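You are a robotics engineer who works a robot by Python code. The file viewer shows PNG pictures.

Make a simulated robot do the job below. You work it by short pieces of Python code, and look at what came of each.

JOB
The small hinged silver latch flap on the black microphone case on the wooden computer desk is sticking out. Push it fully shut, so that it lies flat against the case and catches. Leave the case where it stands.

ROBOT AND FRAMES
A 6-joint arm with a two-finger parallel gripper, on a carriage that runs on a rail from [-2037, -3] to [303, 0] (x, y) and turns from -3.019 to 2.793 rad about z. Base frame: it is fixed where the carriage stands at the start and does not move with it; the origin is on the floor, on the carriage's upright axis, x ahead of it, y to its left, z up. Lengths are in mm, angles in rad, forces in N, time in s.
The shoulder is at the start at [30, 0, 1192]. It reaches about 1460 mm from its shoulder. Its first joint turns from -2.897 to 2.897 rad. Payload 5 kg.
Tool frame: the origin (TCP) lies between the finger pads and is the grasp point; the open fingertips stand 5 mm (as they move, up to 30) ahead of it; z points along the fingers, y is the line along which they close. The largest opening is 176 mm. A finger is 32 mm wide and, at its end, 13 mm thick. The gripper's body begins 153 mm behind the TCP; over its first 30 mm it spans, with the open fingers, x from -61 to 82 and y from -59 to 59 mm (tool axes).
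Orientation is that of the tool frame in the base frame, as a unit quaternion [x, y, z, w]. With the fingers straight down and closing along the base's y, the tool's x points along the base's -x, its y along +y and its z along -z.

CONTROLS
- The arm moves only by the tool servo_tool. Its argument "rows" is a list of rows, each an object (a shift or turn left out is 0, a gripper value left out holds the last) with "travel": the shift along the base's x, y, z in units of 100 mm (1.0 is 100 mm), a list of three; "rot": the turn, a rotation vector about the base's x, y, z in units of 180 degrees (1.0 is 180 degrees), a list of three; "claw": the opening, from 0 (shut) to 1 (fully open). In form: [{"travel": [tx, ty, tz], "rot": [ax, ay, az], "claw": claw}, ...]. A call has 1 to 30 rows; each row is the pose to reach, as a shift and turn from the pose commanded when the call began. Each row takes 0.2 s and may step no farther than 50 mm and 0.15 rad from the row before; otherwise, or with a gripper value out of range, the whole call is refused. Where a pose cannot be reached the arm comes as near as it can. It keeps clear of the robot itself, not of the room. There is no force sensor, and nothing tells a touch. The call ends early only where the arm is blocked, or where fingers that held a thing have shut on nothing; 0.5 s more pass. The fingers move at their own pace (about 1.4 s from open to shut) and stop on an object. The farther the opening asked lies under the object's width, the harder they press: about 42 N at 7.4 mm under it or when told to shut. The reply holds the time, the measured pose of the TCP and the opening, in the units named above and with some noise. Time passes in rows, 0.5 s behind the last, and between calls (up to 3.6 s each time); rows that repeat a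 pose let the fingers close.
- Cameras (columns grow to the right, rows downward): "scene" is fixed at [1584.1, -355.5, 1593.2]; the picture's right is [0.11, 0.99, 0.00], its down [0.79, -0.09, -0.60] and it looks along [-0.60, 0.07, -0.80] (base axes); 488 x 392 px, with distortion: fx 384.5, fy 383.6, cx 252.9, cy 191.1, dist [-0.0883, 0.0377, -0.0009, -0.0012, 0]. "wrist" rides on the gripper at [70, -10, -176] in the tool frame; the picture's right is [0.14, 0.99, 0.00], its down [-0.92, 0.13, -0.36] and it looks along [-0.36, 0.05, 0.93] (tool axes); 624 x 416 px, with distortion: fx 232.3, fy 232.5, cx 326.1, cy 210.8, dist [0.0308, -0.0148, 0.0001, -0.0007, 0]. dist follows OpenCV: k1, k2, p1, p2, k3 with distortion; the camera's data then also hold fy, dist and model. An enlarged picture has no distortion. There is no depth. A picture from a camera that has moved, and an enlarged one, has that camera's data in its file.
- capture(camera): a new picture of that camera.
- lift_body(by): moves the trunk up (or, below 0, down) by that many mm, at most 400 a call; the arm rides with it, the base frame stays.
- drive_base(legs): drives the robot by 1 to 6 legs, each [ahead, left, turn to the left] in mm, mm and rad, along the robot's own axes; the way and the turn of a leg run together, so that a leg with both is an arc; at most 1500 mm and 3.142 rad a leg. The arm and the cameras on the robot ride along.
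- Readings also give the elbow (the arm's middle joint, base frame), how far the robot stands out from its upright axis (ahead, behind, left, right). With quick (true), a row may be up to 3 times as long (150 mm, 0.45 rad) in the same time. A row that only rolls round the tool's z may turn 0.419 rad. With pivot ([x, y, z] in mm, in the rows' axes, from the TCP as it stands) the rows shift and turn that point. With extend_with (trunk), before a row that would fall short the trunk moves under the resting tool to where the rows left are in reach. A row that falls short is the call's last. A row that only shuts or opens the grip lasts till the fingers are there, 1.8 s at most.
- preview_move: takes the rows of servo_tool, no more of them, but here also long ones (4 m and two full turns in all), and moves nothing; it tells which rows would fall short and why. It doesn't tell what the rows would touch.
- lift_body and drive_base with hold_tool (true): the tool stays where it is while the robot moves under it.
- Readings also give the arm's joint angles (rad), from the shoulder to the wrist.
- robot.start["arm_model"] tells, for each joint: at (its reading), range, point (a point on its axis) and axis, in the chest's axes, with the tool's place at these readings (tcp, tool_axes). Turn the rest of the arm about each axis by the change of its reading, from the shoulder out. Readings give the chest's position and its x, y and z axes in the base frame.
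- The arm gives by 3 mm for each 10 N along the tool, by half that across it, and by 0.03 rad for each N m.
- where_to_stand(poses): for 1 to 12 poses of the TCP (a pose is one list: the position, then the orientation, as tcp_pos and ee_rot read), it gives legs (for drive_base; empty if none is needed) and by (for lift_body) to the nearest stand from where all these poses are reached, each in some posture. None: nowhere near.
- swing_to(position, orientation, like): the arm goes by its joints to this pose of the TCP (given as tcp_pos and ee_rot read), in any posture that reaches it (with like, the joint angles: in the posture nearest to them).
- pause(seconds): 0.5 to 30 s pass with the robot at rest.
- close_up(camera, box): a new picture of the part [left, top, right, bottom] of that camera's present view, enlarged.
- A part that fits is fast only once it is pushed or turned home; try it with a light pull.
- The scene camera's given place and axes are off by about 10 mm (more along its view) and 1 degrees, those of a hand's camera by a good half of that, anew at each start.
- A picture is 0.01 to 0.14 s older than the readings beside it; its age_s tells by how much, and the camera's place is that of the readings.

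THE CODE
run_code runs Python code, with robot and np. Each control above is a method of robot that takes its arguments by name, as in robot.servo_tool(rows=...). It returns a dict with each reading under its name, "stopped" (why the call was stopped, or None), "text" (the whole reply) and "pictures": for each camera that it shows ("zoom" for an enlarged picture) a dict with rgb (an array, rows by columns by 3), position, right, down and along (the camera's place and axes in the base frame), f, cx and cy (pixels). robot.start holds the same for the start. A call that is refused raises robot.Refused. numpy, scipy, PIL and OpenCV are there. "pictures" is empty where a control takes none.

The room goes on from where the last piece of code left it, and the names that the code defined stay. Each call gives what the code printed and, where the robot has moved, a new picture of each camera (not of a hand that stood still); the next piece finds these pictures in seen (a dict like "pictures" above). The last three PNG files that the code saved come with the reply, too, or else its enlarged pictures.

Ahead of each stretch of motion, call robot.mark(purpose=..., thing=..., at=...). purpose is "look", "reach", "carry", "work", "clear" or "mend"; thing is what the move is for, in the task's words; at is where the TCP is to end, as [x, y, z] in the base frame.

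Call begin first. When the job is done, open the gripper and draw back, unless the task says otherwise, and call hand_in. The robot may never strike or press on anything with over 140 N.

Request:
begin()

```text
The code runs in /workdir/runs/start0.
time: 0.0
tcp_pos: [706.1, -441.2, 1054.2]
ee_rot: [0.0, 1.0, 0.0, 0.0]
width: 176.3
joint angles: [0.578, 0.661, 0.0, 1.667, 0.0, 0.813, -0.578]
elbow: [393.2, -236.6, 1677.1]
trunk travel left (down, up): [-159.0, 191.0]
robot x, y, heading: [0.6, 3.5, -0.004]
stands out: [778.0, 2267.0, 361.0, 561.0]
chest position: [-1.1, -0.1, 1193.1]
chest axes: [[1.0, 0.0, 0.0], [0.0, 1.0, 0.0], [0.0, 0.0, 1.0]]
at 0 s; pictures: scene, wrist
```

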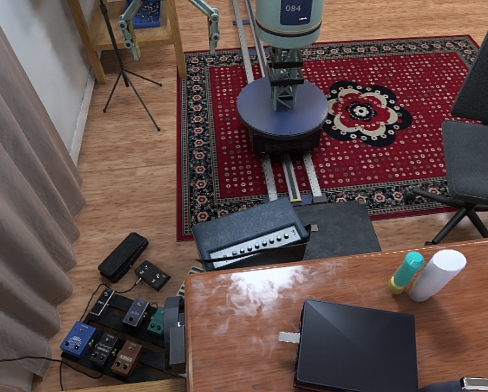

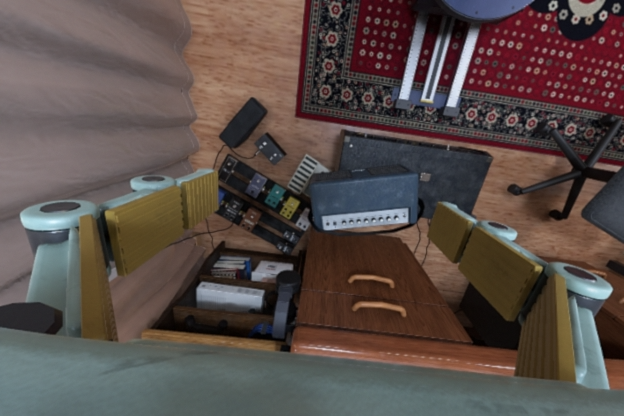

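```python
print({k:v for k,v in robot.start.items() if k not in('pictures',)})
for k,p in robot.start['pictures'].items():
    print(k,{a:b for a,b in p.items() if a!='rgb'})
r=robot.close_up(camera='scene',box=[260,280,430,392])
z1=r['pictures']['zoom']
r=robot.close_up(camera='scene',box=[265,310,335,366])
z2=r['pictures']['zoom']
print({a:b for a,b in z2.items() if a!='rgb'}, z2['rgb'].shape)
r=robot.close_up(camera='scene',box=[160,180,488,392])
z3=r['pictures']['zoom']
```

```text
{'stopped': None, 'text': 'time: 0.0\ntcp_pos: [706.1, -441.2, 1054.2]\nee_rot: [0.0, 1.0, 0.0, 0.0]\nwidth: 176.3\njoint angles: [0.578, 0.661, 0.0, 1.667, 0.0, 0.813, -0.578]\nelbow: [393.2, -236.6, 1677.1]\ntrunk travel left (down, up): [-159.0, 191.0]\nrobot x, y, heading: [0.6, 3.5, -0.004]\nstands out: [778.0, 2267.0, 361.0, 561.0]\nchest position: [-1.1, -0.1, 1193.1]\nchest axes: [[1.0, 0.0, 0.0], [0.0, 1.0, 0.0], [0.0, 0.0, 1.0]]', 'time': 0.0, 'tcp_pos': [706.1, -441.2, 1054.2], 'ee_rot': [0.0, 1.0, 0.0, 0.0], 'width': 176.3, 'joint angles': [0.578, 0.661, 0.0, 1.667, 0.0, 0.813, -0.578], 'elbow': [393.2, -236.6, 1677.1], 'trunk travel left (down, up)': [-159.0, 191.0], 'robot x, y, heading': [0.6, 3.5, -0.004], 'stands out': [778.0, 2267.0, 361.0, 561.0], 'chest position': [-1.1, -0.1, 1193.1], 'chest axes': [[1.0, 0.0, 0.0], [0.0, 1.0, 0.0], [0.0, 0.0, 1.0]], 'arm_model': {'at': [0.57805, 0.66183, 0.0, 1.66627, -0.00017, 0.8135, -0.57805], 'range': [[-2.86234, 2.86234], [-1.46608, 2.05949], [0.0, 0.0], [0.03491, 2.56563], [-2.86234, 2.86234], [-2.00713, 2.00713], [-3.00197, 3.00197]], 'point': [[30.0, 0.0, -178.0], [30.0, 0.0, 0.0], [130.3, -65.4, 153.7], [394.1, -237.5, 484.8], [511.6, -314.2, 414.1], [706.3, -441.2, 194.4], [706.3, -441.2, 124.4]], 'axis': [[0.0, 0.0, -1.0],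 [0.5464, 0.8375, 0.0], [0.0, 0.0, 0.0], [0.5464, 0.8375, 0.0], [0.6087, -0.3971, -0.6869], [0.5463, 0.8376, -0.0001], [0.0, -0.0001, -1.0]], 'slides': [False, False, False, False, False, False, False], 'tcp': [706.3, -441.2, -138.6], 'tool_axes': [[-1.0, -0.0001, 0.0], [-0.0001, 1.0, -0.0001], [0.0, -0.0001, -1.0]]}}
scene {'position': array([1584.1, -355.5, 1593.2]), 'right': array([0.1119, 0.9937, 0.    ]), 'down': array([ 0.792 , -0.0892, -0.604 ]), 'along': array([-0.6002,  0.0676, -0.797 ]), 'f': 384.5, 'cx': 252.9, 'cy': 191.1, 'fy': 383.6, 'dist': array([-0.0883,  0.0377, -0.0009, -0.0012,  0.    ]), 'model': 'radial', 'age_s': 0.066}
wrist {'position': array([ 636.2, -451.8, 1229.5]), 'right': array([-1.372e-01,  9.906e-01, -2.000e-04]), 'down': array([0.9229, 0.1278, 0.3634]), 'along': array([ 0.3599,  0.0496, -0.9316]), 'f': 232.3, 'cx': 326.1, 'cy': 210.8, 'fy': 232.5, 'dist': array([ 0.0308, -0.0148,  0.0001, -0.0007,  0.    ]), 'model': 'radial', 'age_s': 0.036}
{'position': array([1584.1, -355.5, 1593.2]), 'right': array([0.1119, 0.9937, 0.    ]), 'down': array([ 0.792 , -0.0892, -0.604 ]), 'along': array([-0.6002,  0.0676, -0.797 ]), 'f': 2547.8, 'cx': -75.4, 'cy': -797.3, 'age_s': 0.066} (392, 488, 3)
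at 0 s; pictures: 002_zoom.png, 003_zoom.png, 004_zoom.png
```

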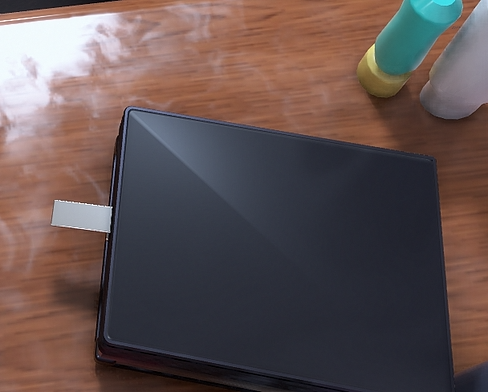

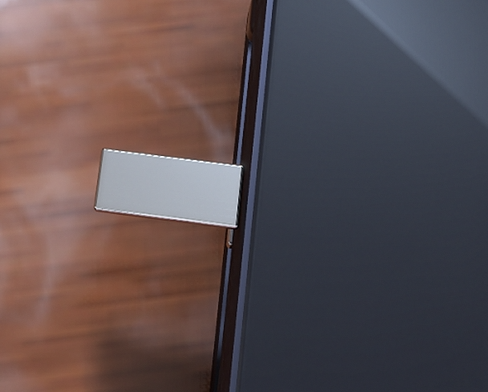

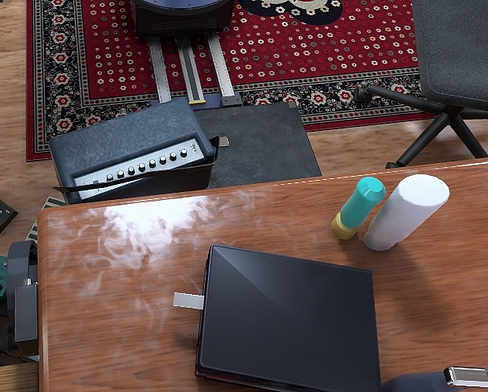

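```python
import cv2
from PIL import Image
def ray(p,u,v):
    K=np.array([[p['f'],0,p['cx']],[0,p.get('fy',p['f']),p['cy']],[0,0,1.]])
    d=p.get('dist',None)
    if d is not None:
        x,y=cv2.undistortPoints(np.array([[[u,v]]],float),K,np.array(d,float))[0,0]
    else:
        x,y=(u-K[0,2])/K[0,0],(v-K[1,2])/K[1,1]
    r=x*np.array(p['right'])+y*np.array(p['down'])+np.array(p['along'])
    return np.array(p['position'],float),r/np.linalg.norm(r)
def proj(p,X):
    X=np.atleast_2d(X)-np.array(p['position'])
    c=np.stack([X@np.array(p['right']),X@np.array(p['down']),X@np.array(p['along'])],1)
    K=np.array([[p['f'],0,p['cx']],[0,p.get('fy',p['f']),p['cy']],[0,0,1.]])
    d=p.get('dist',None)
    d=np.zeros(5) if d is None else np.array(d,float)
    return cv2.projectPoints(c.astype(float),np.zeros(3),np.zeros(3),K,d)[0][:,0]
def tri(*rays):
    A=np.zeros((3,3));b=np.zeros(3)
    for o,d in rays:
        M=np.eye(3)-np.outer(d,d);A+=M;b+=M@o
    X=np.linalg.solve(A,b)
    return X,[float(np.linalg.norm(np.cross(X-o,d))) for o,d in rays]
def atz(p,u,v,z):
    o,d=ray(p,u,v);return o+d*(z-o[2])/d[2]
S=robot.start['pictures']['scene'];W0=robot.start['pictures']['wrist']
za=robot.close_up(camera='scene',box=[150,250,230,314])['pictures']['zoom']
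zb=robot.close_up(camera='wrist',box=[250,280,370,360])['pictures']['zoom']
print(tri(ray(S,186,277),ray(W0,295,330)))
for z in (700,750,800,850):
    print(z,[atz(S,*uv,z).round() for uv in [(186,277),(487,239),(279,337),(299,338),(305,299),(414,315),(295,381)]])
```

```text
(array([1184.19740133, -466.38959394,  747.37626748]), [3.761521695277519, 3.761521695277479])
700 [array([1162., -477.,  700.]), array([1148.,  340.,  700.]), array([1335., -267.,  700.]), array([1343., -222.,  700.]), array([1252., -191.,  700.]), array([1325.,   61.,  700.]), array([1433., -247.,  700.])]
750 [array([1186., -470.,  750.]), array([1172.,  301.,  750.]), array([1349., -272.,  750.]), array([1356., -230.,  750.]), array([1271., -200.,  750.]), array([1339.,   38.,  750.]), array([1442., -253.,  750.])]
800 [array([1209., -463.,  800.]), array([1197.,  262.,  800.]), array([1363., -277.,  800.]), array([1370., -237.,  800.]), array([1289., -209.,  800.]), array([1354.,   15.,  800.]), array([1450., -259.,  800.])]
850 [array([1233., -456.,  850.]), array([1221.,  223.,  850.]), array([1377., -282.,  850.]), array([1383., -245.,  850.]), array([1308., -219.,  850.]), array([1368.,   -9.,  850.]), array([1458., -265.,  850.])]
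at 0 s; pictures: 005_zoom.png, 006_zoom.png
```

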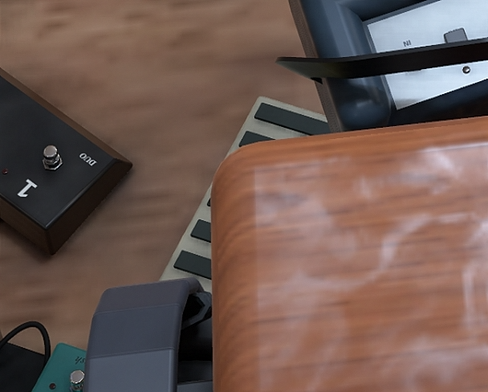

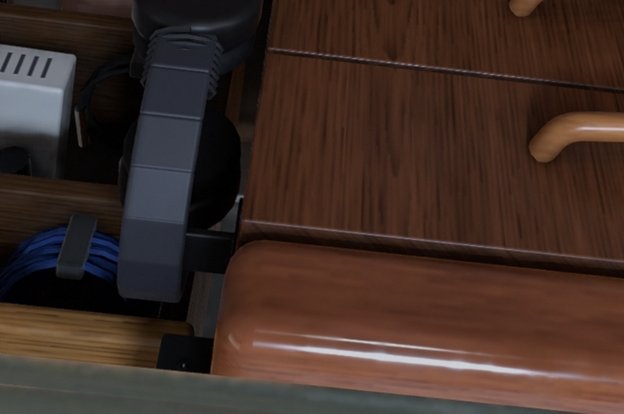

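```python
from scipy.spatial.transform import Rotation as R
zc=robot.close_up(camera='scene',box=[270,340,335,392])['pictures']['zoom']
zd=robot.close_up(camera='scene',box=[275,285,340,337])['pictures']['zoom']
ze=robot.close_up(camera='scene',box=[100,0,240,112])['pictures']['zoom']
print([atz(S,*uv,0).round() for uv in [(80,180),(75,260),(55,350),(295,203),(330,203),(380,250)]])
n=np.array([0.297,0.955,0]);n/=np.linalg.norm(n);h=np.array([n[1],-n[0],0]);up=np.array([0,0,1.])
def ori(th,n=n):
    h=np.array([n[1],-n[0],0])
    z=np.sin(th)*n-np.cos(th)*up;x=-h;y=np.cross(z,x)
    return R.from_matrix(np.stack([x,y,z],1))
for th in (25,35,45):
    q=list(ori(np.radians(th)).as_quat())
    r=robot.where_to_stand(poses=[[1345,-330,900]+q,[1360,-290,830]+q,[1368,-255,800]+q])
    print(th,r['text'])
```

```text
[array([  205., -1139.,     0.]), array([  693., -1088.,     0.]), array([ 1101., -1108.,     0.]), array([484., -16.,   0.]), array([504., 162.,   0.]), array([798., 336.,   0.])]
25 legs: None
by: None
35 legs: None
by: None
45 legs: None
by: None
at 0 s; pictures: scene, wrist, 007_zoom.png, 008_zoom.png, 009_zoom.png
```

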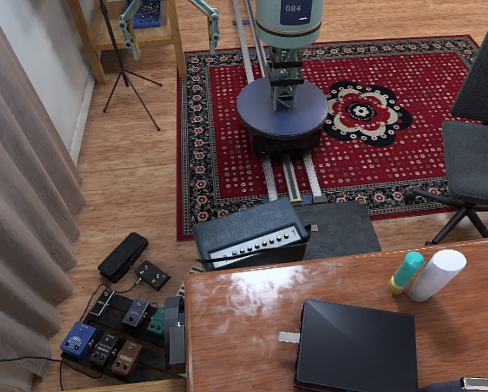

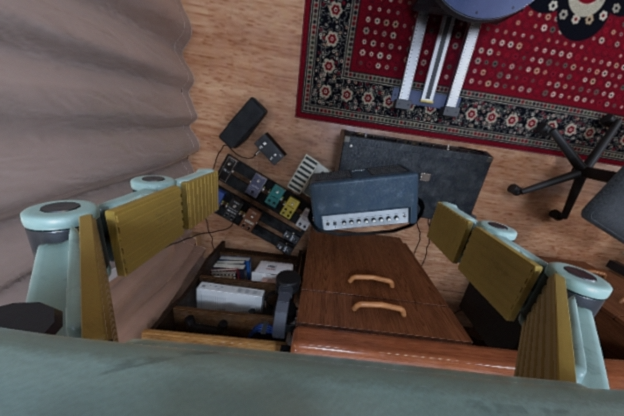

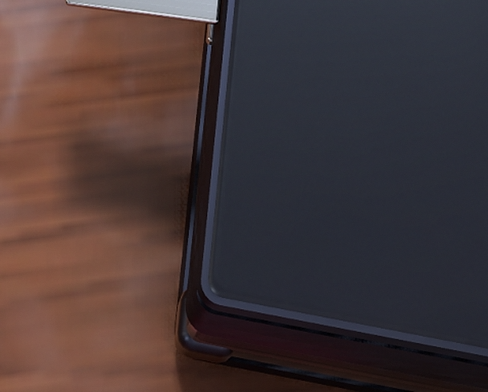

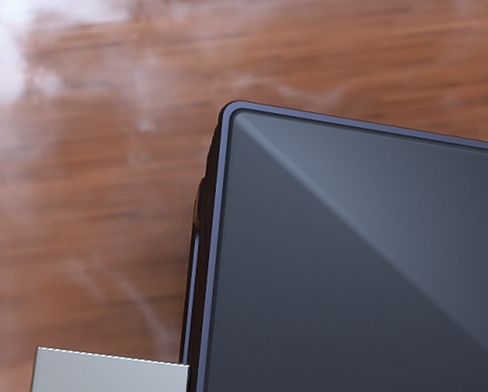

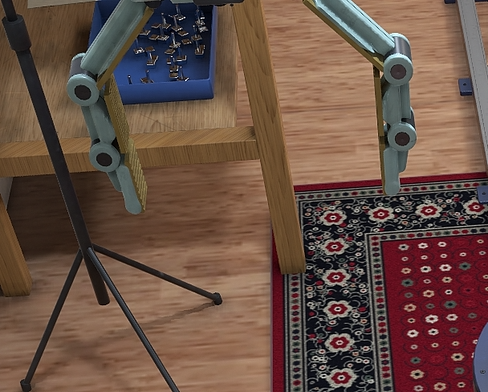

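```python
def ori2(th,ph,n=n):
    # lean forward by ph (about n), then lean sideways by th (about the hinge line)
    h=np.array([n[1],-n[0],0])
    base=R.from_matrix(np.stack([-h,n,-up],1))
    return R.from_rotvec(h*th)*R.from_rotvec(-n*ph)*base
for th in (0,20,30,45):
  for ph in (0,15,30,45,60):
    o=ori2(np.radians(th),np.radians(ph));q=list(o.as_quat())
    r=robot.where_to_stand(poses=[[1345,-310,870]+q,[1360,-290,830]+q,[1368,-255,800]+q])
    print(th,ph,o.as_matrix()[:,2].round(2),r['text'].replace('\n',' '))
```

```text
0 0 [ 0.  0. -1.] legs: None by: None
0 15 [ 0.25 -0.08 -0.97] legs: [[299.1, 0.5, 0.0]] by: 0.0
0 30 [ 0.48 -0.15 -0.87] legs: [[299.1, 0.5, 0.0]] by: 0.0
0 45 [ 0.68 -0.21 -0.71] legs: [[299.1, 0.5, 0.0]] by: 0.0
0 60 [ 0.83 -0.26 -0.5 ] legs: [[223.5, 0.3, 0.0]] by: 0.0
20 0 [ 0.1   0.33 -0.94] legs: None by: None
20 15 [ 0.35  0.24 -0.91] legs: [[299.1, 0.5, 0.0]] by: 0.0
20 30 [ 0.57  0.13 -0.81] legs: [[299.1, 0.5, 0.0]] by: 0.0
20 45 [ 0.75  0.02 -0.66] legs: [[299.1, 0.5, 0.0]] by: 0.0
20 60 [ 0.88 -0.09 -0.47] legs: [[223.5, 0.3, 0.0]] by: 0.0
30 0 [ 0.15  0.48 -0.87] legs: None by: None
30 15 [ 0.39  0.38 -0.84] legs: [[299.1, 0.5, 0.0]] by: 0.0
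30 30 [ 0.61  0.26 -0.75] legs: [[299.1, 0.5, 0.0]] by: -100.0
30 45 [ 0.78  0.13 -0.61] legs: [[299.1, 0.5, 0.0]] by: 0.0
30 60 [ 0.9  -0.02 -0.43] legs: [[223.5, 0.3, 0.0]] by: 0.0
45 0 [ 0.21  0.68 -0.71] legs: None by: None
45 15 [ 0.45  0.58 -0.68] legs: [[299.1, 0.5, 0.0]] by: -100.0
45 30 [ 0.66  0.44 -0.61] legs: [[299.1, 0.5, 0.0]] by: -100.0
45 45 [ 0.82  0.27 -0.5 ] legs: [[299.1, 0.5, 0.0]] by: 0.0
45 60 [ 0.93  0.08 -0.35] legs: [[223.5, 0.3, 0.0]] by: 0.0
at 0 s; pictures: scene, wrist
```

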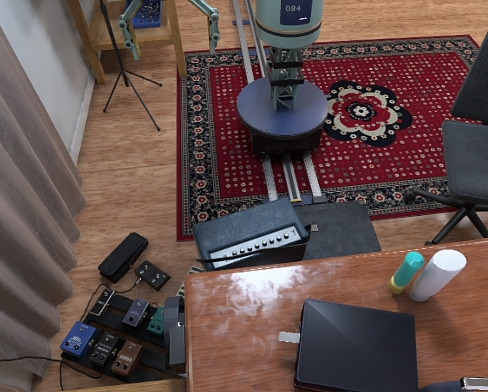

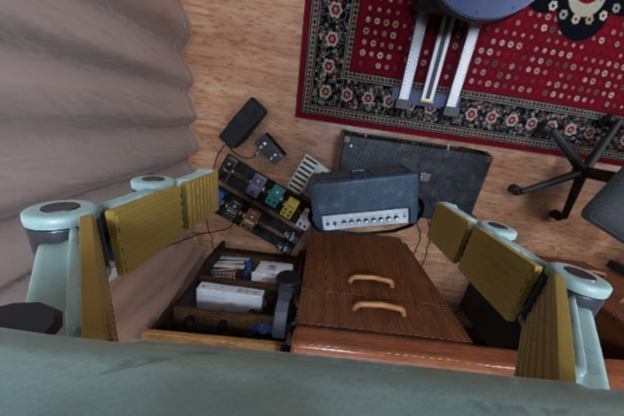

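```python
za=robot.close_up(camera='scene',box=[170,70,400,280])['pictures']['zoom']
zb=robot.close_up(camera='wrist',box=[260,0,620,240])['pictures']['zoom']
print(tri(ray(S,192,227),ray(W0,310,182)))
print(tri(ray(S,287,197),ray(W0,418,173)))
print(tri(ray(S,364,202),ray(W0,492,155)))
print(tri(ray(S,295,201),ray(W0,427,101)))
for z in (150,200,250,300):
    print(z,[atz(S,*uv,z).round() for uv in [(237,108),(328,105),(285,139)]],atz(W0,490,23,z).round())
```

```text
(array([ 844.87150781, -484.83089519,  432.68402978]), [4.641007375323879, 4.641007375323862])
(array([ 760.72691958, -129.40969795,  449.66505444]), [7.238854080554797, 7.238854080554976])
(array([680.05449538, 235.96620551, 247.14902331]), [5.236367574162967, 5.236367574163062])
(array([498.19016407, -14.15171933,  45.14043103]), [9.616708453845687, 9.616708453845675])
150 [array([-100., -256.,  150.]), array([-71., 264., 150.]), array([174., -27., 150.])] [220. 112. 150.]
200 [array([ -42., -260.,  200.]), array([-13., 242., 200.]), array([222., -38., 200.])] [240.  86. 200.]
250 [array([  16., -263.,  250.]), array([ 44., 221., 250.]), array([271., -49., 250.])] [259.  59. 250.]
300 [array([  75., -267.,  300.]), array([101., 200., 300.]), array([320., -61., 300.])] [278.  33. 300.]
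at 0 s; pictures: 035_zoom.png, 036_zoom.png
```

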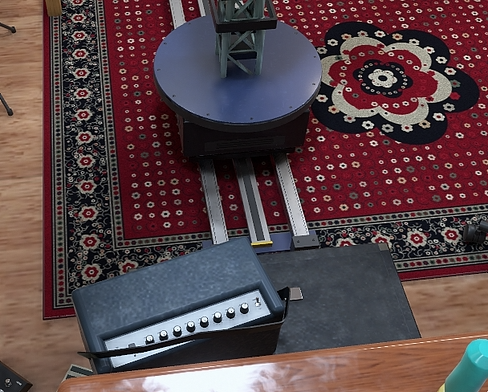

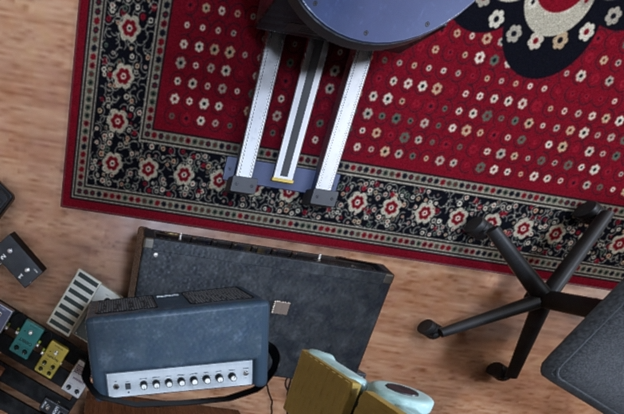

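```python
robot.mark(purpose='reach',thing='silver latch flap on the microphone case',at=[1001,-441,1054])
r=robot.drive_base(legs=[[295,0.5,0]])
print(r['text'])
```

```text
time: 2.3
tcp_pos: [997.6, -445.0, 1054.5]
ee_rot: [0.003, 1.0, 0.0, 0.0]
width: 176.3
joint angles: [0.578, 0.661, 0.0, 1.665, 0.0, 0.813, -0.578]
elbow: [689.2, -237.8, 1676.9]
trunk travel left (down, up): [-159.0, 191.0]
robot x, y, heading: [293.2, 1.8, -0.013]
stands out: [778.0, 2563.0, 361.0, 561.0]
chest position: [295.2, 1.5, 1191.6]
chest axes: [[1.0, -0.0068, 0.0], [0.0068, 1.0, -0.0001], [0.0, 0.0001, 1.0]]
at 2 s; pictures: scene, wrist
```

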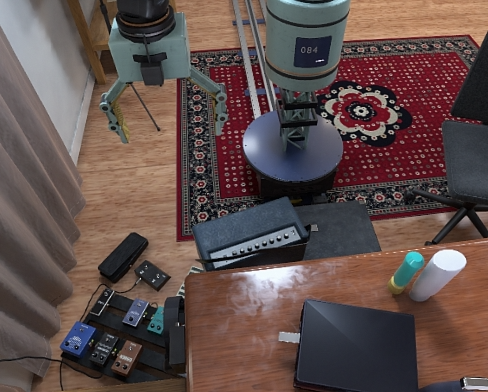

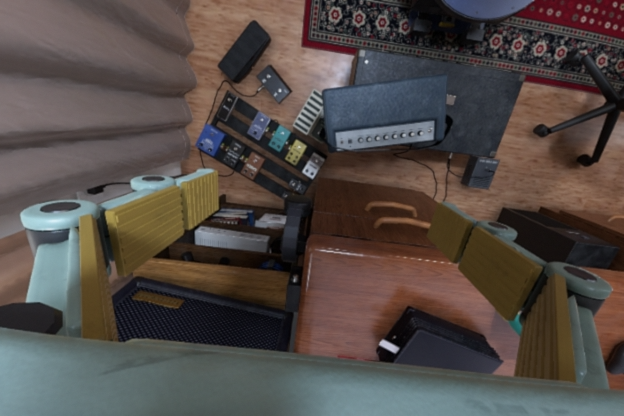

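```python
W1=seen['wrist'];last=r
w1a=robot.close_up(camera='wrist',box=[360,290,510,390])['pictures']['zoom']
w1b=robot.close_up(camera='wrist',box=[360,315,444,371])['pictures']['zoom']
print({a:b for a,b in w1b.items() if a!='rgb'})
```

```text
{'position': array([ 927.5, -454. , 1228.7]), 'right': array([-1.315e-01,  9.913e-01, -8.000e-04]), 'down': array([0.9244, 0.1229, 0.361 ]), 'along': array([ 0.358 ,  0.0467, -0.9325]), 'f': 1741.6, 'cx': -251.7, 'cy': -772.9, 'age_s': 0.041}
at 2 s; pictures: 039_zoom.png, 040_zoom.png
```

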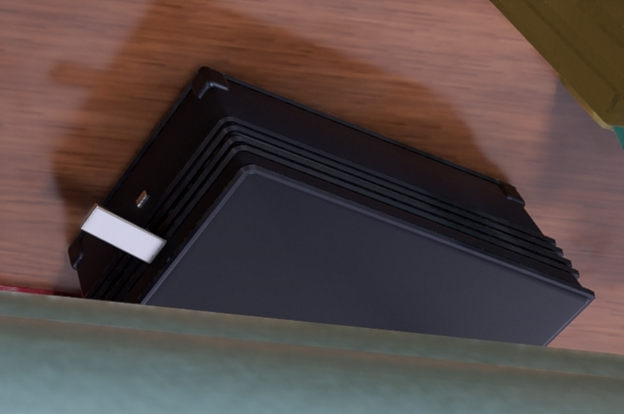

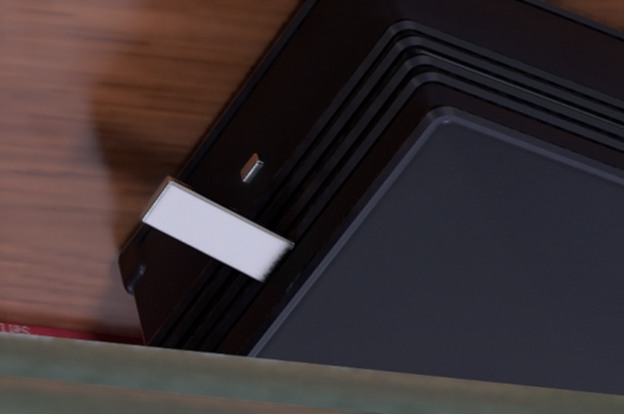

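```python
pairs={'tip_near':((104,149),(171,180)),'tip_far':((96,209),(142,220)),'hinge_near':((243,166),(294,244)),'hinge_far':((237,227),(263,282))}
F={}
for k,(a,b) in pairs.items():
    F[k],e=tri(ray(z2,*a),ray(w1b,*b));print(k,F[k].round(1),np.round(e,1))
print('top near-left',tri(ray(zd,228,103),ray(w1b,440,108)))
print('top near-right',tri(ray(z1,436,157),ray(w1a,594,293)))
c=tri(ray(zd,228,103),ray(w1b,440,108))[0]
print('far-left',atz(zc,202,305,c[2]))
print('bottom near-left',atz(w1a,203,67,750),atz(w1a,70,260,750),atz(zc,178,355,750))
print('wrist top edge',atz(w1b,432,115,c[2]),atz(w1b,248,355,c[2]),atz(w1a,594,293,c[2]))
```

```text
tip_near [1363.6 -273.7  843.5] [5.3 5.3]
tip_far [1380.2 -278.9  844.2] [5. 5.]
hinge_near [1374.8 -235.9  851.7] [5.5 5.5]
hinge_far [1391.3 -241.   852. ] [5.2 5.2]
top near-left (array([1308.50829141, -213.1084424 ,  859.18828288]), [6.054787721626194, 6.054787721626199])
top near-right (array([1368.28462336,   -7.98506404,  862.24321343]), [5.814256913825247, 5.814256913825317])
far-left [1460.41821546 -263.18156378  859.18828288]
bottom near-left [1345.00623235 -183.3959616   750.        ] [1521.52155409 -230.61029471  750.        ] [1453.78004356 -258.43814653  750.        ]
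wrist top edge [1311.26561714 -207.98866214  859.18828288] [1413.31779511 -236.86384419  859.18828288] [1373.00488887    3.79595424  859.18828288]
at 2 s; pictures: none, as the robot has not moved
```

```python
n=np.array([0.29,0.957,0]);n/=np.linalg.norm(n);h=np.array([n[1],-n[0],0])
def ori3(th,ph,n=n):
    h=np.array([n[1],-n[0],0])
    base=R.from_matrix(np.stack([-h,n,-up],1))
    return R.from_rotvec(-n*ph)*R.from_rotvec(h*th)*base
def rows_to(p0,R0,p1,R1,N,claw=None):
    rv=(R1*R0.inv()).as_rotvec();out=[]
    for i in range(1,N+1):
        t=i/N;s=t*t*(3-2*t)
        row={'travel':list((np.array(p1)-p0)*s/100),'rot':list(rv*s/np.pi)}
        if claw is not None: row['claw']=claw
        out.append(row)
    return out
p0=np.array(last['tcp_pos']);R0=R.from_quat(last['ee_rot'])
for th,ph in ((35,20),(35,25),(35,30),(40,25),(40,30)):
    O=ori3(np.radians(th),np.radians(ph));zt=O.as_matrix()[:,2]
    pre=np.array([1375,-264,847])-zt*105
    rv=list((O*R0.inv()).as_rotvec()/np.pi)
    rows=rows_to(p0,R0,pre,O,13,0.0)
    for P in ([1375,-270,847],[1378,-260,825],[1385,-230,810]):
        rows.append({'travel':list((np.array(P)-zt*5-p0)/100),'rot':rv})
    print(th,ph,zt.round(2),pre.round(),robot.preview_move(rows=rows)['text'])
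```

```text
35 20 [ 0.43  0.47 -0.77] [1329. -313.  928.] every row is in reach
35 25 [ 0.5   0.45 -0.74] [1323. -311.  925.] every row is in reach
35 30 [ 0.56  0.43 -0.71] [1316. -309.  921.] every row is in reach
40 25 [ 0.5   0.52 -0.69] [1323. -319.  920.] every row is in reach
40 30 [ 0.55  0.5  -0.66] [1317. -317.  917.] every row is in reach
at 2 s; pictures: scene, wrist
```

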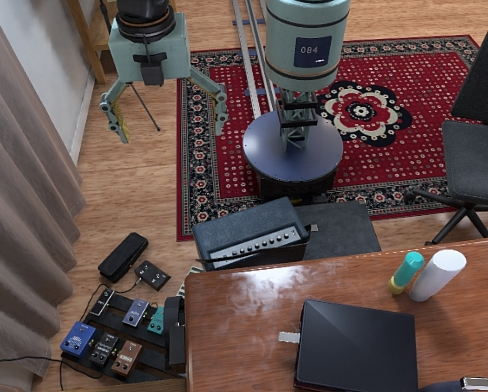

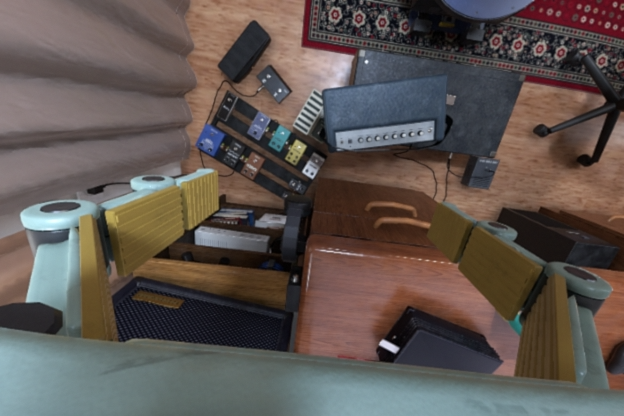

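```python
O=ori3(np.radians(35),np.radians(20));zt=O.as_matrix()[:,2]
pre=np.array([1375,-264,847])-zt*100
robot.mark(purpose='reach',thing='silver latch flap on the microphone case',at=list(pre))
r=robot.servo_tool(rows=rows_to(p0,R0,pre,O,13,0.0));last=r
print(pre,O.as_quat());print(r['text'])
```

```text
[1331.55324143 -310.76762906  923.97511313] [0.0860258  0.93673642 0.26866198 0.20723218]
time: 5.3
tcp_pos: [1334.2, -310.0, 923.2]
ee_rot: [0.084, 0.938, 0.267, 0.205]
width: 0.0
joint angles: [0.487, 1.091, 0.0, 1.192, 0.904, 0.899, -0.916]
elbow: [851.0, -285.2, 1455.5]
joints allow a turn about the tool's z of: [3.84, -2.094]
trunk travel left (down, up): [-159.0, 191.0]
robot x, y, heading: [298.7, 0.4, -0.007]
stands out: [1066.0, 2564.0, 361.0, 526.0]
chest position: [295.7, 1.4, 1191.7]
chest axes: [[1.0, -0.0069, 0.0001], [0.0069, 1.0, 0.0], [-0.0001, 0.0, 1.0]]
at 5 s; pictures: scene, wrist
```

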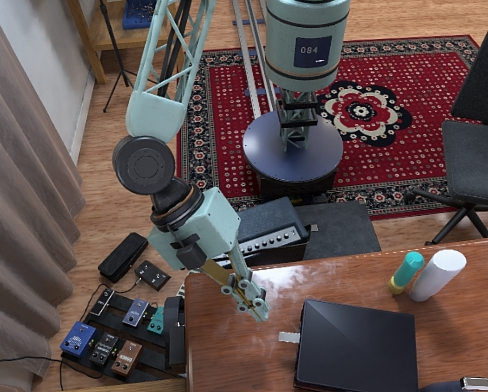

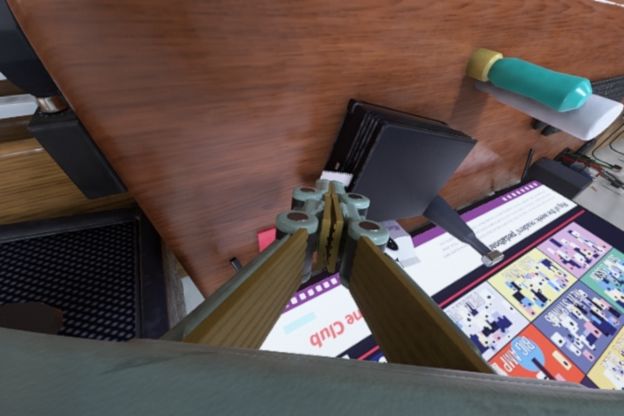

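```python
W2=seen['wrist'];S2=seen['scene']
w2a=robot.close_up(camera='wrist',box=[285,145,390,215])['pictures']['zoom']
w2b=robot.close_up(camera='wrist',box=[280,85,490,225])['pictures']['zoom']
rr=robot.close_up(camera='scene',box=[225,280,315,352]);s2a=rr['pictures']['zoom']
print(rr['text'])
print({a:b for a,b in w2a.items() if a!='rgb'})
print({a:b for a,b in w2b.items() if a!='rgb'})
T=np.array(last['tcp_pos']);print(proj(w2a,T),proj(s2a,T))
for k in F: print(k,proj(w2a,F[k]),proj(s2a,F[k]))
```

```text
5.24 times; it has an f, cx and cy of its own
{'position': array([1194.5, -382.4, 1028.6]), 'right': array([-0.0773,  0.8717,  0.4839]), 'down': array([ 0.6839, -0.3068,  0.6619]), 'along': array([ 0.7255,  0.3821, -0.5725]), 'f': 1378.1, 'cx': 244.4, 'cy': 388.9, 'age_s': 0.024}
{'position': array([1194.5, -382.4, 1028.6]), 'right': array([-0.0773,  0.8717,  0.4839]), 'down': array([ 0.6839, -0.3068,  0.6619]), 'along': array([ 0.7255,  0.3821, -0.5725]), 'f': 692.9, 'cx': 138.5, 'cy': 371.7, 'age_s': 0.024}
[[253.92810734 414.83973203]] [[202.56190431 124.85661759]]
tip_near [[204.14645314 184.03880831]] [[307.00725194 272.63847449]]
tip_far [[178.73270968 256.94432354]] [[300.27417579 320.41455914]]
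hinge_near [[379.36601062 203.76389104]] [[417.34287743 285.07898037]]
hinge_far [[348.78860781 270.17420105]] [[411.97152756 333.8068656 ]]
at 5 s; pictures: 049_zoom.png, 050_zoom.png, 051_zoom.png
```

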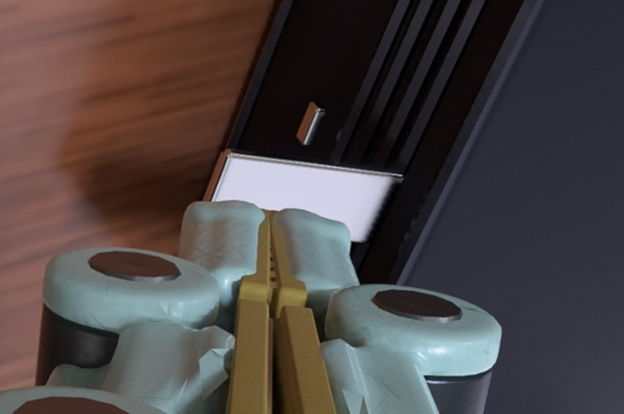

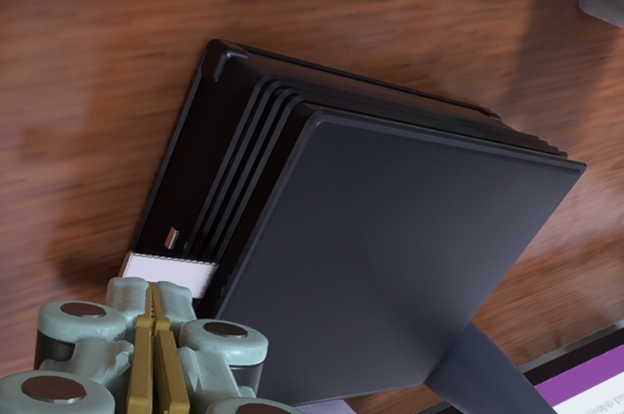

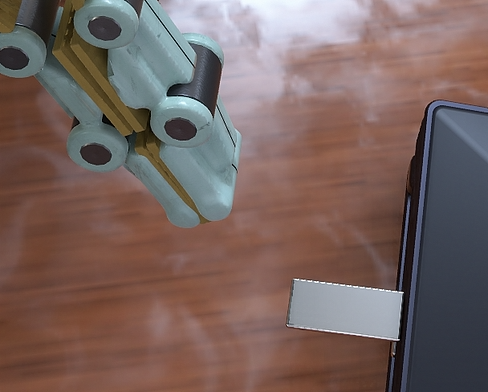

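```python
w2c=robot.close_up(camera='wrist',box=[265,165,400,255])['pictures']['zoom']
s2b=robot.close_up(camera='scene',box=[205,268,280,328])['pictures']['zoom']
def crop(p,box,k,name):
    im=Image.fromarray(p['rgb']).crop(box);im=im.resize((im.width*k,im.height*k),Image.BICUBIC);im.save(name)
```

```text
at 5 s; pictures: 052_zoom.png, 053_zoom.png
```

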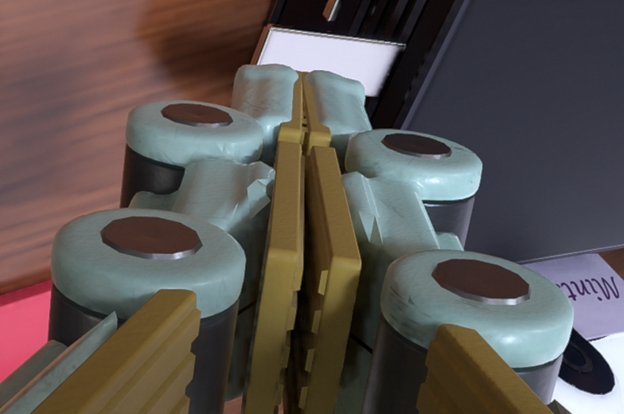

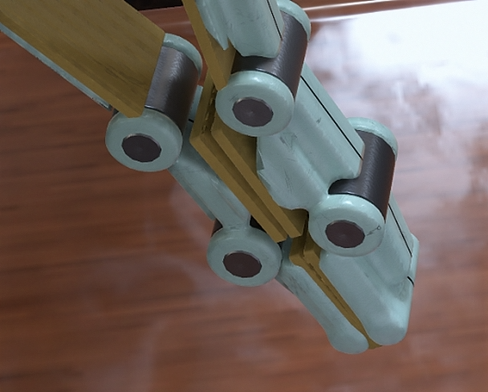

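```python
from scipy.optimize import least_squares
def camR(p): 
    return R.from_matrix(np.stack([p['right'],p['down'],p['along']],1)).as_matrix()
# nominal mount from start data
Rt0=R.from_quat(robot.start['ee_rot']).as_matrix()
Rm=Rt0.T@camR(W0); tm=np.array([70,-10.4,-175.5])
def toolpose(p):
    Rt=camR(p)@Rm.T; return Rt,np.array(p['position'])-Rt@tm
print(toolpose(W2)[1],R.from_matrix(toolpose(W2)[0]).as_quat(),toolpose(W1)[1],toolpose(W0)[1])
def adj(p,d):
    Rc=camR(p);R2=Rc@R.from_rotvec(d[3:]).as_matrix()
    q={k:v for k,v in p.items()};q['position']=np.array(p['position'])+Rc@d[:3]
    q['right'],q['down'],q['along']=R2.T
    return q
def iss(p): return abs(p['position'][2]-1593.2)<.5
world={
 'tip_near':[(z2,104,149),(w1b,171,180),(w2a,229,152)],
 'tip_far':[(z2,96,209),(w1b,142,220)],
 'hinge_near':[(z2,243,166),(w1b,294,244),(w2a,403,175)],
 'hinge_far':[(z2,237,227),(w1b,263,282),(w2a,370,244)],
 'top_nl':[(zd,236,111),(w1b,443,120),(w2b,321,122)],
 'top_nr':[(z1,436,157),(w1a,594,293),(w2b,586,165)],
 'stud':[(w1b,254,168),(w2a,313,124)],
 'bot_nl':[(w1a,203,67),(w2b,211,40)],
}
X0={k:tri(*[ray(p,u,v) for p,u,v in o])[0] for k,o in world.items()}
# tool params: hub half width a, distal (b1,c1), middle (b2,c2), tip z ; open: distal (b3,c3), middle (b4,c4)
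def toolobs(t):
    a,b1,c1,b2,c2,zt_,b3,c3,b4,c4,a2=t
    return [((a,-b1,c1),w2c,W2,197,114),((a,b1,c1),w2c,W2,417,144),((a2,-b2,c2),w2c,W2,152,235),((a2,b2,c2),w2c,W2,481,279),
     ((16,0,zt_),w2a,W2,270,211),((-16,0,zt_),s2b,W2,373,346),
     ((-a,-b1,c1),s2b,W2,242,265),((-a,b1,c1),s2b,W2,344,234),((-a2,-b2,c2),s2b,W2,141,148),((-a2,b2,c2),s2b,W2,253,112),
     ((-a,-b3,c3),ze,W0,104,159),((-a,b3,c3),ze,W0,402,139),((-a2,-b4,c4),ze,W0,82,92),((-a2,b4,c4),ze,W0,398,72),
     ((a,-b3,c3),W1,W1,153,179),((a,b3,c3),W1,W1,497,225),((a2,-b4,c4),W1,W1,57,207),((a2,b4,c4),W1,W1,578,273),
     ((-a,-b3,c3),S,W1,112,127),((-a,b3,c3),S,W1,222,117),((-a2,-b4,c4),S,W1,104,107),((-a2,b4,c4),S,W1,221,97)]
t0=np.array([20,17,0,20,-45,28,100,-25,105,-70,20.])
def fit(world,extra=lambda t:[]):
    keys=list(world)
    X0={k:tri(*[ray(p,u,v) for p,u,v in o])[0] for k,o in world.items()}
    def res(x):
        ds,dw,t=x[:6],x[6:12],x[12:23];P=x[23:].reshape(-1,3);out=[]
        for k,X in zip(keys,P):
            for p,u,v in world[k]:
                out+=list((proj(adj(p,ds if iss(p) else dw),X)[0]-(u,v))/(1.5 if p['f']>500 else 1))
        for Xt,p,wp,u,v in toolobs(t)+extra(t):
            Rt,tt=toolpose(wp)
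            out+=list((proj(adj(p,ds if iss(p) else dw),Rt@np.array(Xt)+tt)[0]-(u,v))/(1.5 if p['f']>500 else 1.2))
        out+=list(ds/np.array([8,8,15,.015,.015,.015]))+list(dw/np.array([4,4,6,.009,.009,.009]))
        return np.array(out)
    x0=np.concatenate([np.zeros(12),t0]+[X0[k] for k in keys])
    s=least_squares(res,x0,x_scale='jac')
    sd=np.sqrt(np.diag(np.linalg.inv(s.jac.T@s.jac)))
    print('rms',np.sqrt(np.mean(s.fun**2)),'max',np.abs(s.fun).max())
    print('ds',s.x[:6].round(4),'dw',s.x[6:12].round(4));print('tool',s.x[12:23].round(1),sd[12:23].round(1))
    P=dict(zip(keys,s.x[23:].reshape(-1,3)))
    for i,k in enumerate(keys): print(k,P[k].round(1),sd[23+3*i:26+3*i].round(1))
    return s,P
np.set_printoptions(suppress=True,linewidth=160)
s,P=fit(world);print(s.fun.round(1))
```

```text
[1333.18969694 -310.11942277  922.06786345] [0.08315766 0.93805954 0.26735184 0.20408845] [ 997.1388748  -444.16208808 1053.02401244] [ 706.2 -441.4 1054. ]
rms 0.562707313764937 max 2.05237019305874
ds [10.276   0.2299 -5.6132  0.0068  0.0021  0.0061] dw [-1.1266  4.9636  3.7966  0.0046  0.0035 -0.0022]
tool [ 17.9  16.9 -16.7  18.2 -66.2  27.2 106.  -38.2 107.9 -88.1  18.1] [0.4 0.2 2.4 0.2 2.2 2.6 0.6 2.2 0.7 2.  0.5]
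tip_near [1363.3 -268.1  843. ] [1.3 1.3 2.1]
tip_far [1379.9 -273.1  843.7] [1.4 1.3 2.1]
hinge_near [1375.  -229.9  850.8] [1.3 1.5 2. ]
hinge_far [1391.6 -235.2  851. ] [1.4 1.5 2. ]
top_nl [1312.  -205.5  860.4] [1.1 1.5 2.1]
top_nr [1371.4    0.   860.3] [1.2 2.5 2.1]
stud [1385.4 -229.6  815.8] [2.6 2.2 3.2]
bot_nl [1310.1 -206.3  790.4] [1.9 2.3 3.4]
[-0.2  0.1 -0.3 -0.3  0.4  0.1 -0.3  0.1  0.3 -0.   0.2 -0.1 -0.4 -0.3  0.2  0.2 -0.6  0.4 -0.2  0.2  0.6 -0.4  0.3 -0.3  0.2  0.7 -1.1 -0.6  0.3  0.4 -0.8
  0.5  0.6 -0.8  0.1  0.1 -0.1 -0.1  0.   0.  -0.  -0.  -0.2 -0.  -0.6 -0.2  0.2  0.5  0.1 -0.5 -1.8 -0.   0.8 -0.8 -0.5 -0.2  0.4 -0.  -0.3  0.4 -0.  -0.1
 -0.5 -0.1 -0.3  0.  -0.6 -0.1  0.4  0.   0.2  0.1  0.4  0.1  2.   0.9  2.1  0.   1.1 -0.   0.5  0.8  0.6  0.2  0.8  0.6  1.3  0.  -0.4  0.5  0.1  0.4 -0.3
  1.2  0.6  0.5  0.4 -0.2]
at 5 s; pictures: none, as the robot has not moved
```

```python
from scipy.interpolate import PchipInterpolator
n=np.array([0.29,0.957,0]);n/=np.linalg.norm(n);h=np.array([n[1],-n[0],0]);B=np.stack([n,h,up],1)
H=(P['hinge_near']+P['hinge_far'])/2-1.2*up
Rt,tt=toolpose(W2);cp=np.array([0,7.5,22.])
c0=B.T@(tt+Rt@cp-H);print(c0)
def arc(al,r,off=6.6):
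    a=np.radians(al);return np.array([-r*np.sin(a)-off*np.cos(a),0,-r*np.cos(a)+off*np.sin(a)])
way=[c0+(np.array([-33,-2,30])-c0)*f for f in (0.12,0.42,0.75,1.0)]+[np.array([-27,0,21.]),np.array([-24.5,0,14.]),np.array([-24,0,8.])]
way+=[arc(79,23),arc(66,23.2),arc(54,24.3),arc(43,26.2),arc(33,28),arc(24,29.3),arc(18,29.8),arc(15,30)]
print(np.round(way,1))
rows=[{'travel':list(B@(w-c0)/100),'claw':0.0} for w in way]
end=tt+B@(way[-1]-c0)
print(robot.preview_move(rows=rows)['text'])
robot.mark(purpose='work',thing='silver latch flap on the microphone case',at=list(end))
r=robot.servo_tool(rows=rows);last=r;print(end);print(r['text'])
w3a=robot.close_up(camera='wrist',box=[280,130,400,210])['pictures']['zoom']
s3a=robot.close_up(camera='scene',box=[265,310,335,366])['pictures']['zoom']
s3b=robot.close_up(camera='scene',box=[260,280,430,392])['pictures']['zoom']
```

```text
[-70.01942687 -20.96348306  59.32970789]
[[-65.6 -18.7  55.8]
 [-54.5 -13.   47. ]
 [-42.3  -6.7  37.3]
 [-33.   -2.   30. ]
 [-27.    0.   21. ]
 [-24.5   0.   14. ]
 [-24.    0.    8. ]
 [-23.8   0.    2.1]
 [-23.9   0.   -3.4]
 [-23.5   0.   -8.9]
 [-22.7   0.  -14.7]
 [-20.8   0.  -19.9]
 [-17.9   0.  -24.1]
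 [-15.5   0.  -26.3]
 [-14.1   0.  -27.3]]
every row is in reach
[1369.45780115 -262.72070815  835.46858647]
time: 8.7
tcp_pos: [1369.0, -263.9, 837.1]
ee_rot: [0.085, 0.937, 0.268, 0.207]
width: 0.0
joint angles: [0.429, 1.199, 0.0, 1.134, 0.962, 0.831, -0.941]
elbow: [887.5, -262.5, 1384.6]
joints allow a turn about the tool's z of: [3.84, -2.094]
trunk travel left (down, up): [-159.0, 191.0]
robot x, y, heading: [298.7, 0.4, -0.007]
stands out: [1102.0, 2564.0, 361.0, 477.0]
chest position: [296.1, 0.2, 1192.3]
chest axes: [[1.0, -0.0068, -0.0001], [0.0068, 1.0, 0.0], [0.0001, 0.0, 1.0]]
at 9 s; pictures: scene, wrist, 056_zoom.png, 057_zoom.png, 058_zoom.png
```

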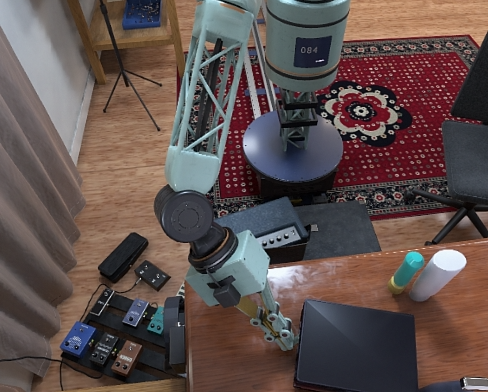

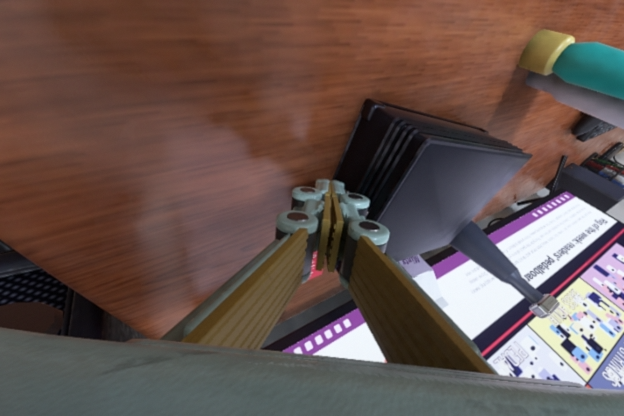

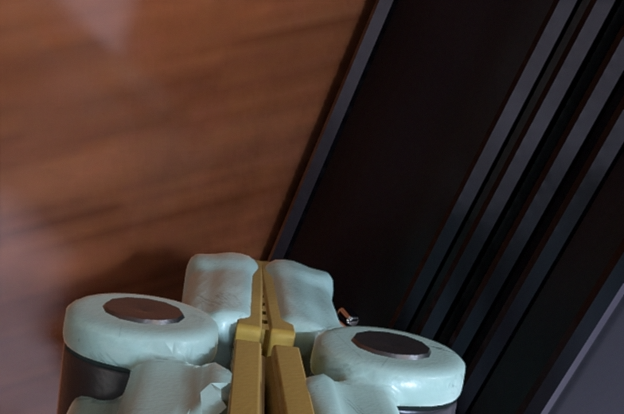

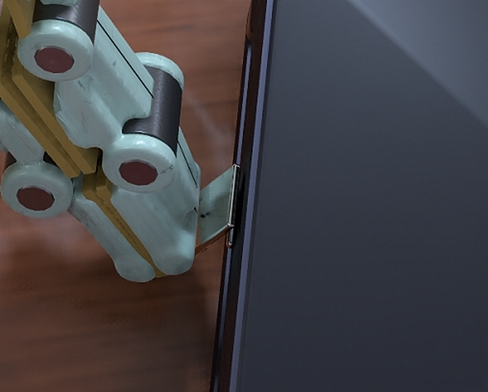

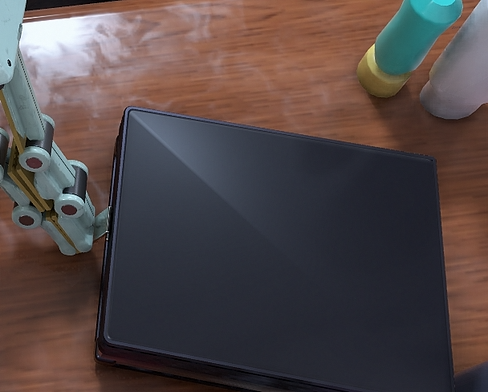

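```python
W3=seen['wrist']
ds,dw=s.x[:6],s.x[6:12]
Rt3,tt3=toolpose(W3);print(tt3,B.T@(tt3+Rt3@cp-H))
print(toolpose(w3a)[1])
sa=adj(s3a,ds)
for al in (79,30,25,20,15,10,5,0):
    pts=[H+B@(arc(al,rr_,1.2)+np.array([0,8.7,0])) for rr_ in (0,20,30,40.6)]
    print(al,proj(sa,np.array(pts)).round(1).tolist())
t=s.x[12:23]
for Xt in [(-t[0],-t[1],t[2]),(-t[0],t[1],t[2]),(-t[10],t[3],t[4]),(-16,0,t[5])]:
    print(proj(sa,tt3+Rt3@np.array(Xt)))
print('stud',proj(sa,P['stud']),proj(adj(w3a,dw),P['stud']))
crop(s3a,(150,140,290,290),6,'a.png');crop(z2,(150,140,290,290),6,'b.png')
w3b=robot.close_up(camera='wrist',box=[330,80,540,220])['pictures']['zoom'];Image.fromarray(w3b['rgb']).save('c.png')
for k in ('top_nl','top_nr','bot_nl'): print(k,proj(adj(w3b,dw),P[k]))
```

```text
[1368.85133809 -263.35678326  836.40557485] [-14.9298843   -0.29965527 -26.30680257]
[1368.85133809 -263.35678326  836.40557485]
79 [[235.8, 227.7], [165.7, 219.1], [130.9, 214.8], [94.4, 210.3]]
30 [[232.8, 227.8], [192.5, 238.9], [173.0, 244.4], [152.7, 250.0]]
25 [[232.6, 227.8], [197.5, 240.8], [180.4, 247.0], [162.8, 253.6]]
20 [[232.4, 227.9], [202.7, 242.5], [188.3, 249.6], [173.3, 256.9]]
15 [[232.3, 228.0], [208.1, 244.2], [196.4, 252.0], [184.3, 260.1]]
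10 [[232.2, 228.1], [213.8, 245.7], [204.9, 254.2], [195.7, 263.1]]
5 [[232.1, 228.2], [219.6, 247.1], [213.6, 256.3], [207.3, 265.8]]
0 [[232.0, 228.3], [225.5, 248.4], [222.4, 258.1], [219.1, 268.2]]
[[ 35.25865226 203.10480797]]
[[139.04985606 177.22893537]]
[[55.5969724 64.5637756]]
[[161.64769489 278.23560669]]
stud [[239.79372928 238.41376841]] [[345.07757043 338.87313154]]
top_nl [[298.93361277 193.46316089]]
top_nr [[601.51333481 223.60902891]]
bot_nl [[112.65983315  60.48039346]]
at 9 s; pictures: a.png, b.png, c.png
```

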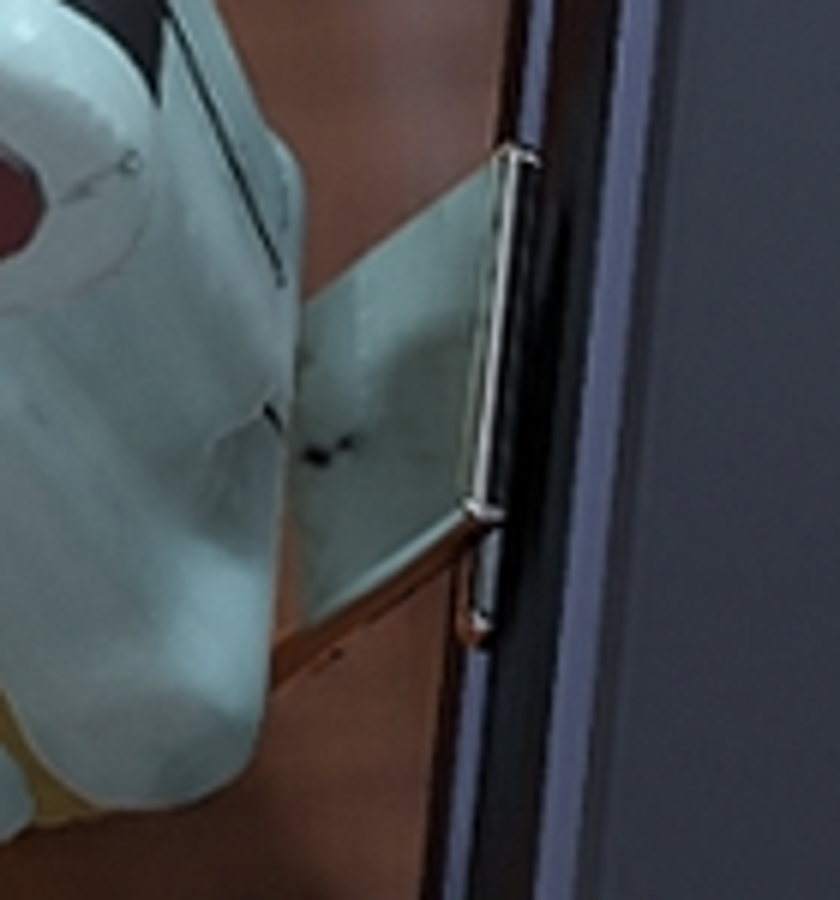

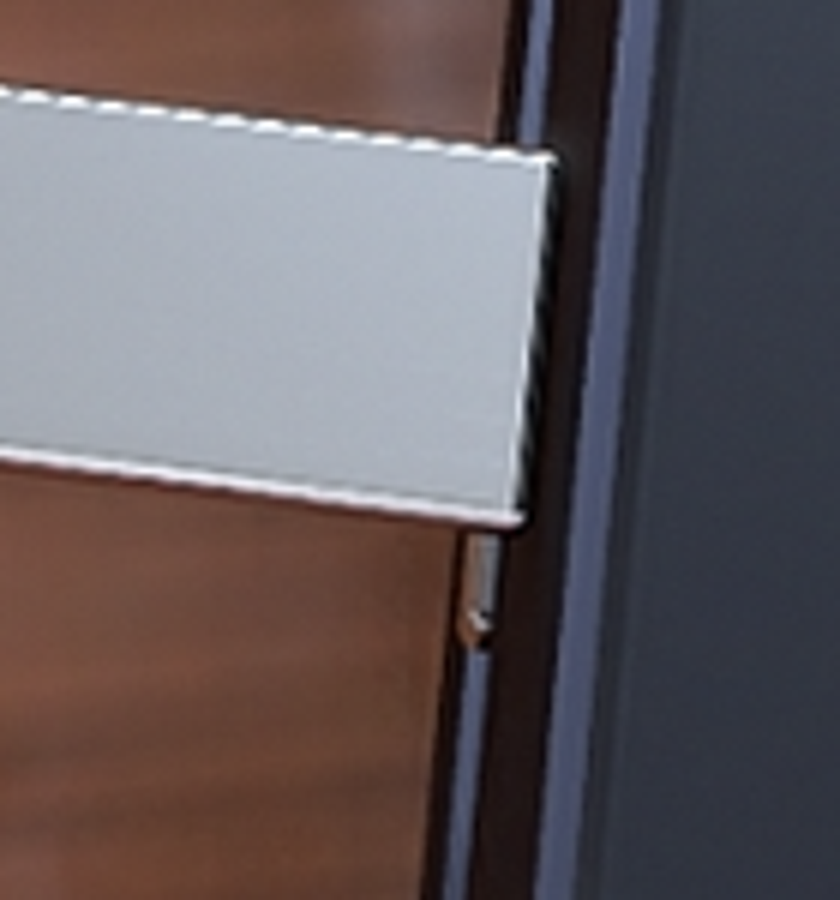

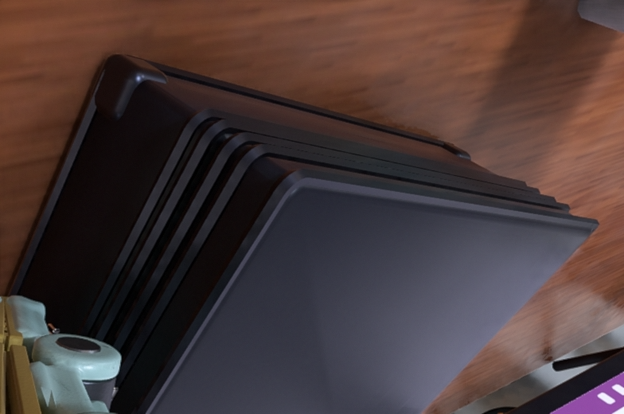

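```python
d=[(2.2,-1.5),(4.4,-2.6),(6.2,-3.3),(7.6,-3.7),(8.5,-3.8)]
rows=[{'travel':list((a*n+b*up)/100)} for a,b in d]
robot.mark(purpose='work',thing='silver latch flap on the microphone case',at=list(tt3+8.5*n-3.8*up))
r=robot.servo_tool(rows=rows);last=r;print(r['text'])
w4a=robot.close_up(camera='wrist',box=[280,130,400,210])['pictures']['zoom']
s4a=robot.close_up(camera='scene',box=[265,310,335,366])['pictures']['zoom']
Rt4,tt4=toolpose(w4a);print(tt4,B.T@(tt4+Rt4@cp-H))
crop(s4a,(150,140,290,290),6,'a.png');Image.fromarray(s4a['rgb']).save('b.png');Image.fromarray(w4a['rgb']).save('c.png')
```

```text
time: 9.9
tcp_pos: [1372.2, -256.9, 833.0]
ee_rot: [0.086, 0.937, 0.267, 0.207]
width: 0.0
joint angles: [0.422, 1.203, 0.0, 1.136, 0.965, 0.824, -0.939]
elbow: [892.3, -259.6, 1385.5]
joints allow a turn about the tool's z of: [3.84, -2.094]
trunk travel left (down, up): [-159.0, 191.0]
robot x, y, heading: [298.6, 0.4, -0.007]
stands out: [1104.0, 2564.0, 361.0, 470.0]
chest position: [296.1, 0.2, 1192.4]
chest axes: [[1.0, -0.0071, 0.0], [0.0071, 1.0, 0.0], [0.0, 0.0, 1.0]]
[1371.30401802 -255.67431798  832.79437616] [ -6.8562608   -0.15794091 -29.89553978]
at 10 s; pictures: scene, wrist, a.png, b.png, c.png
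```

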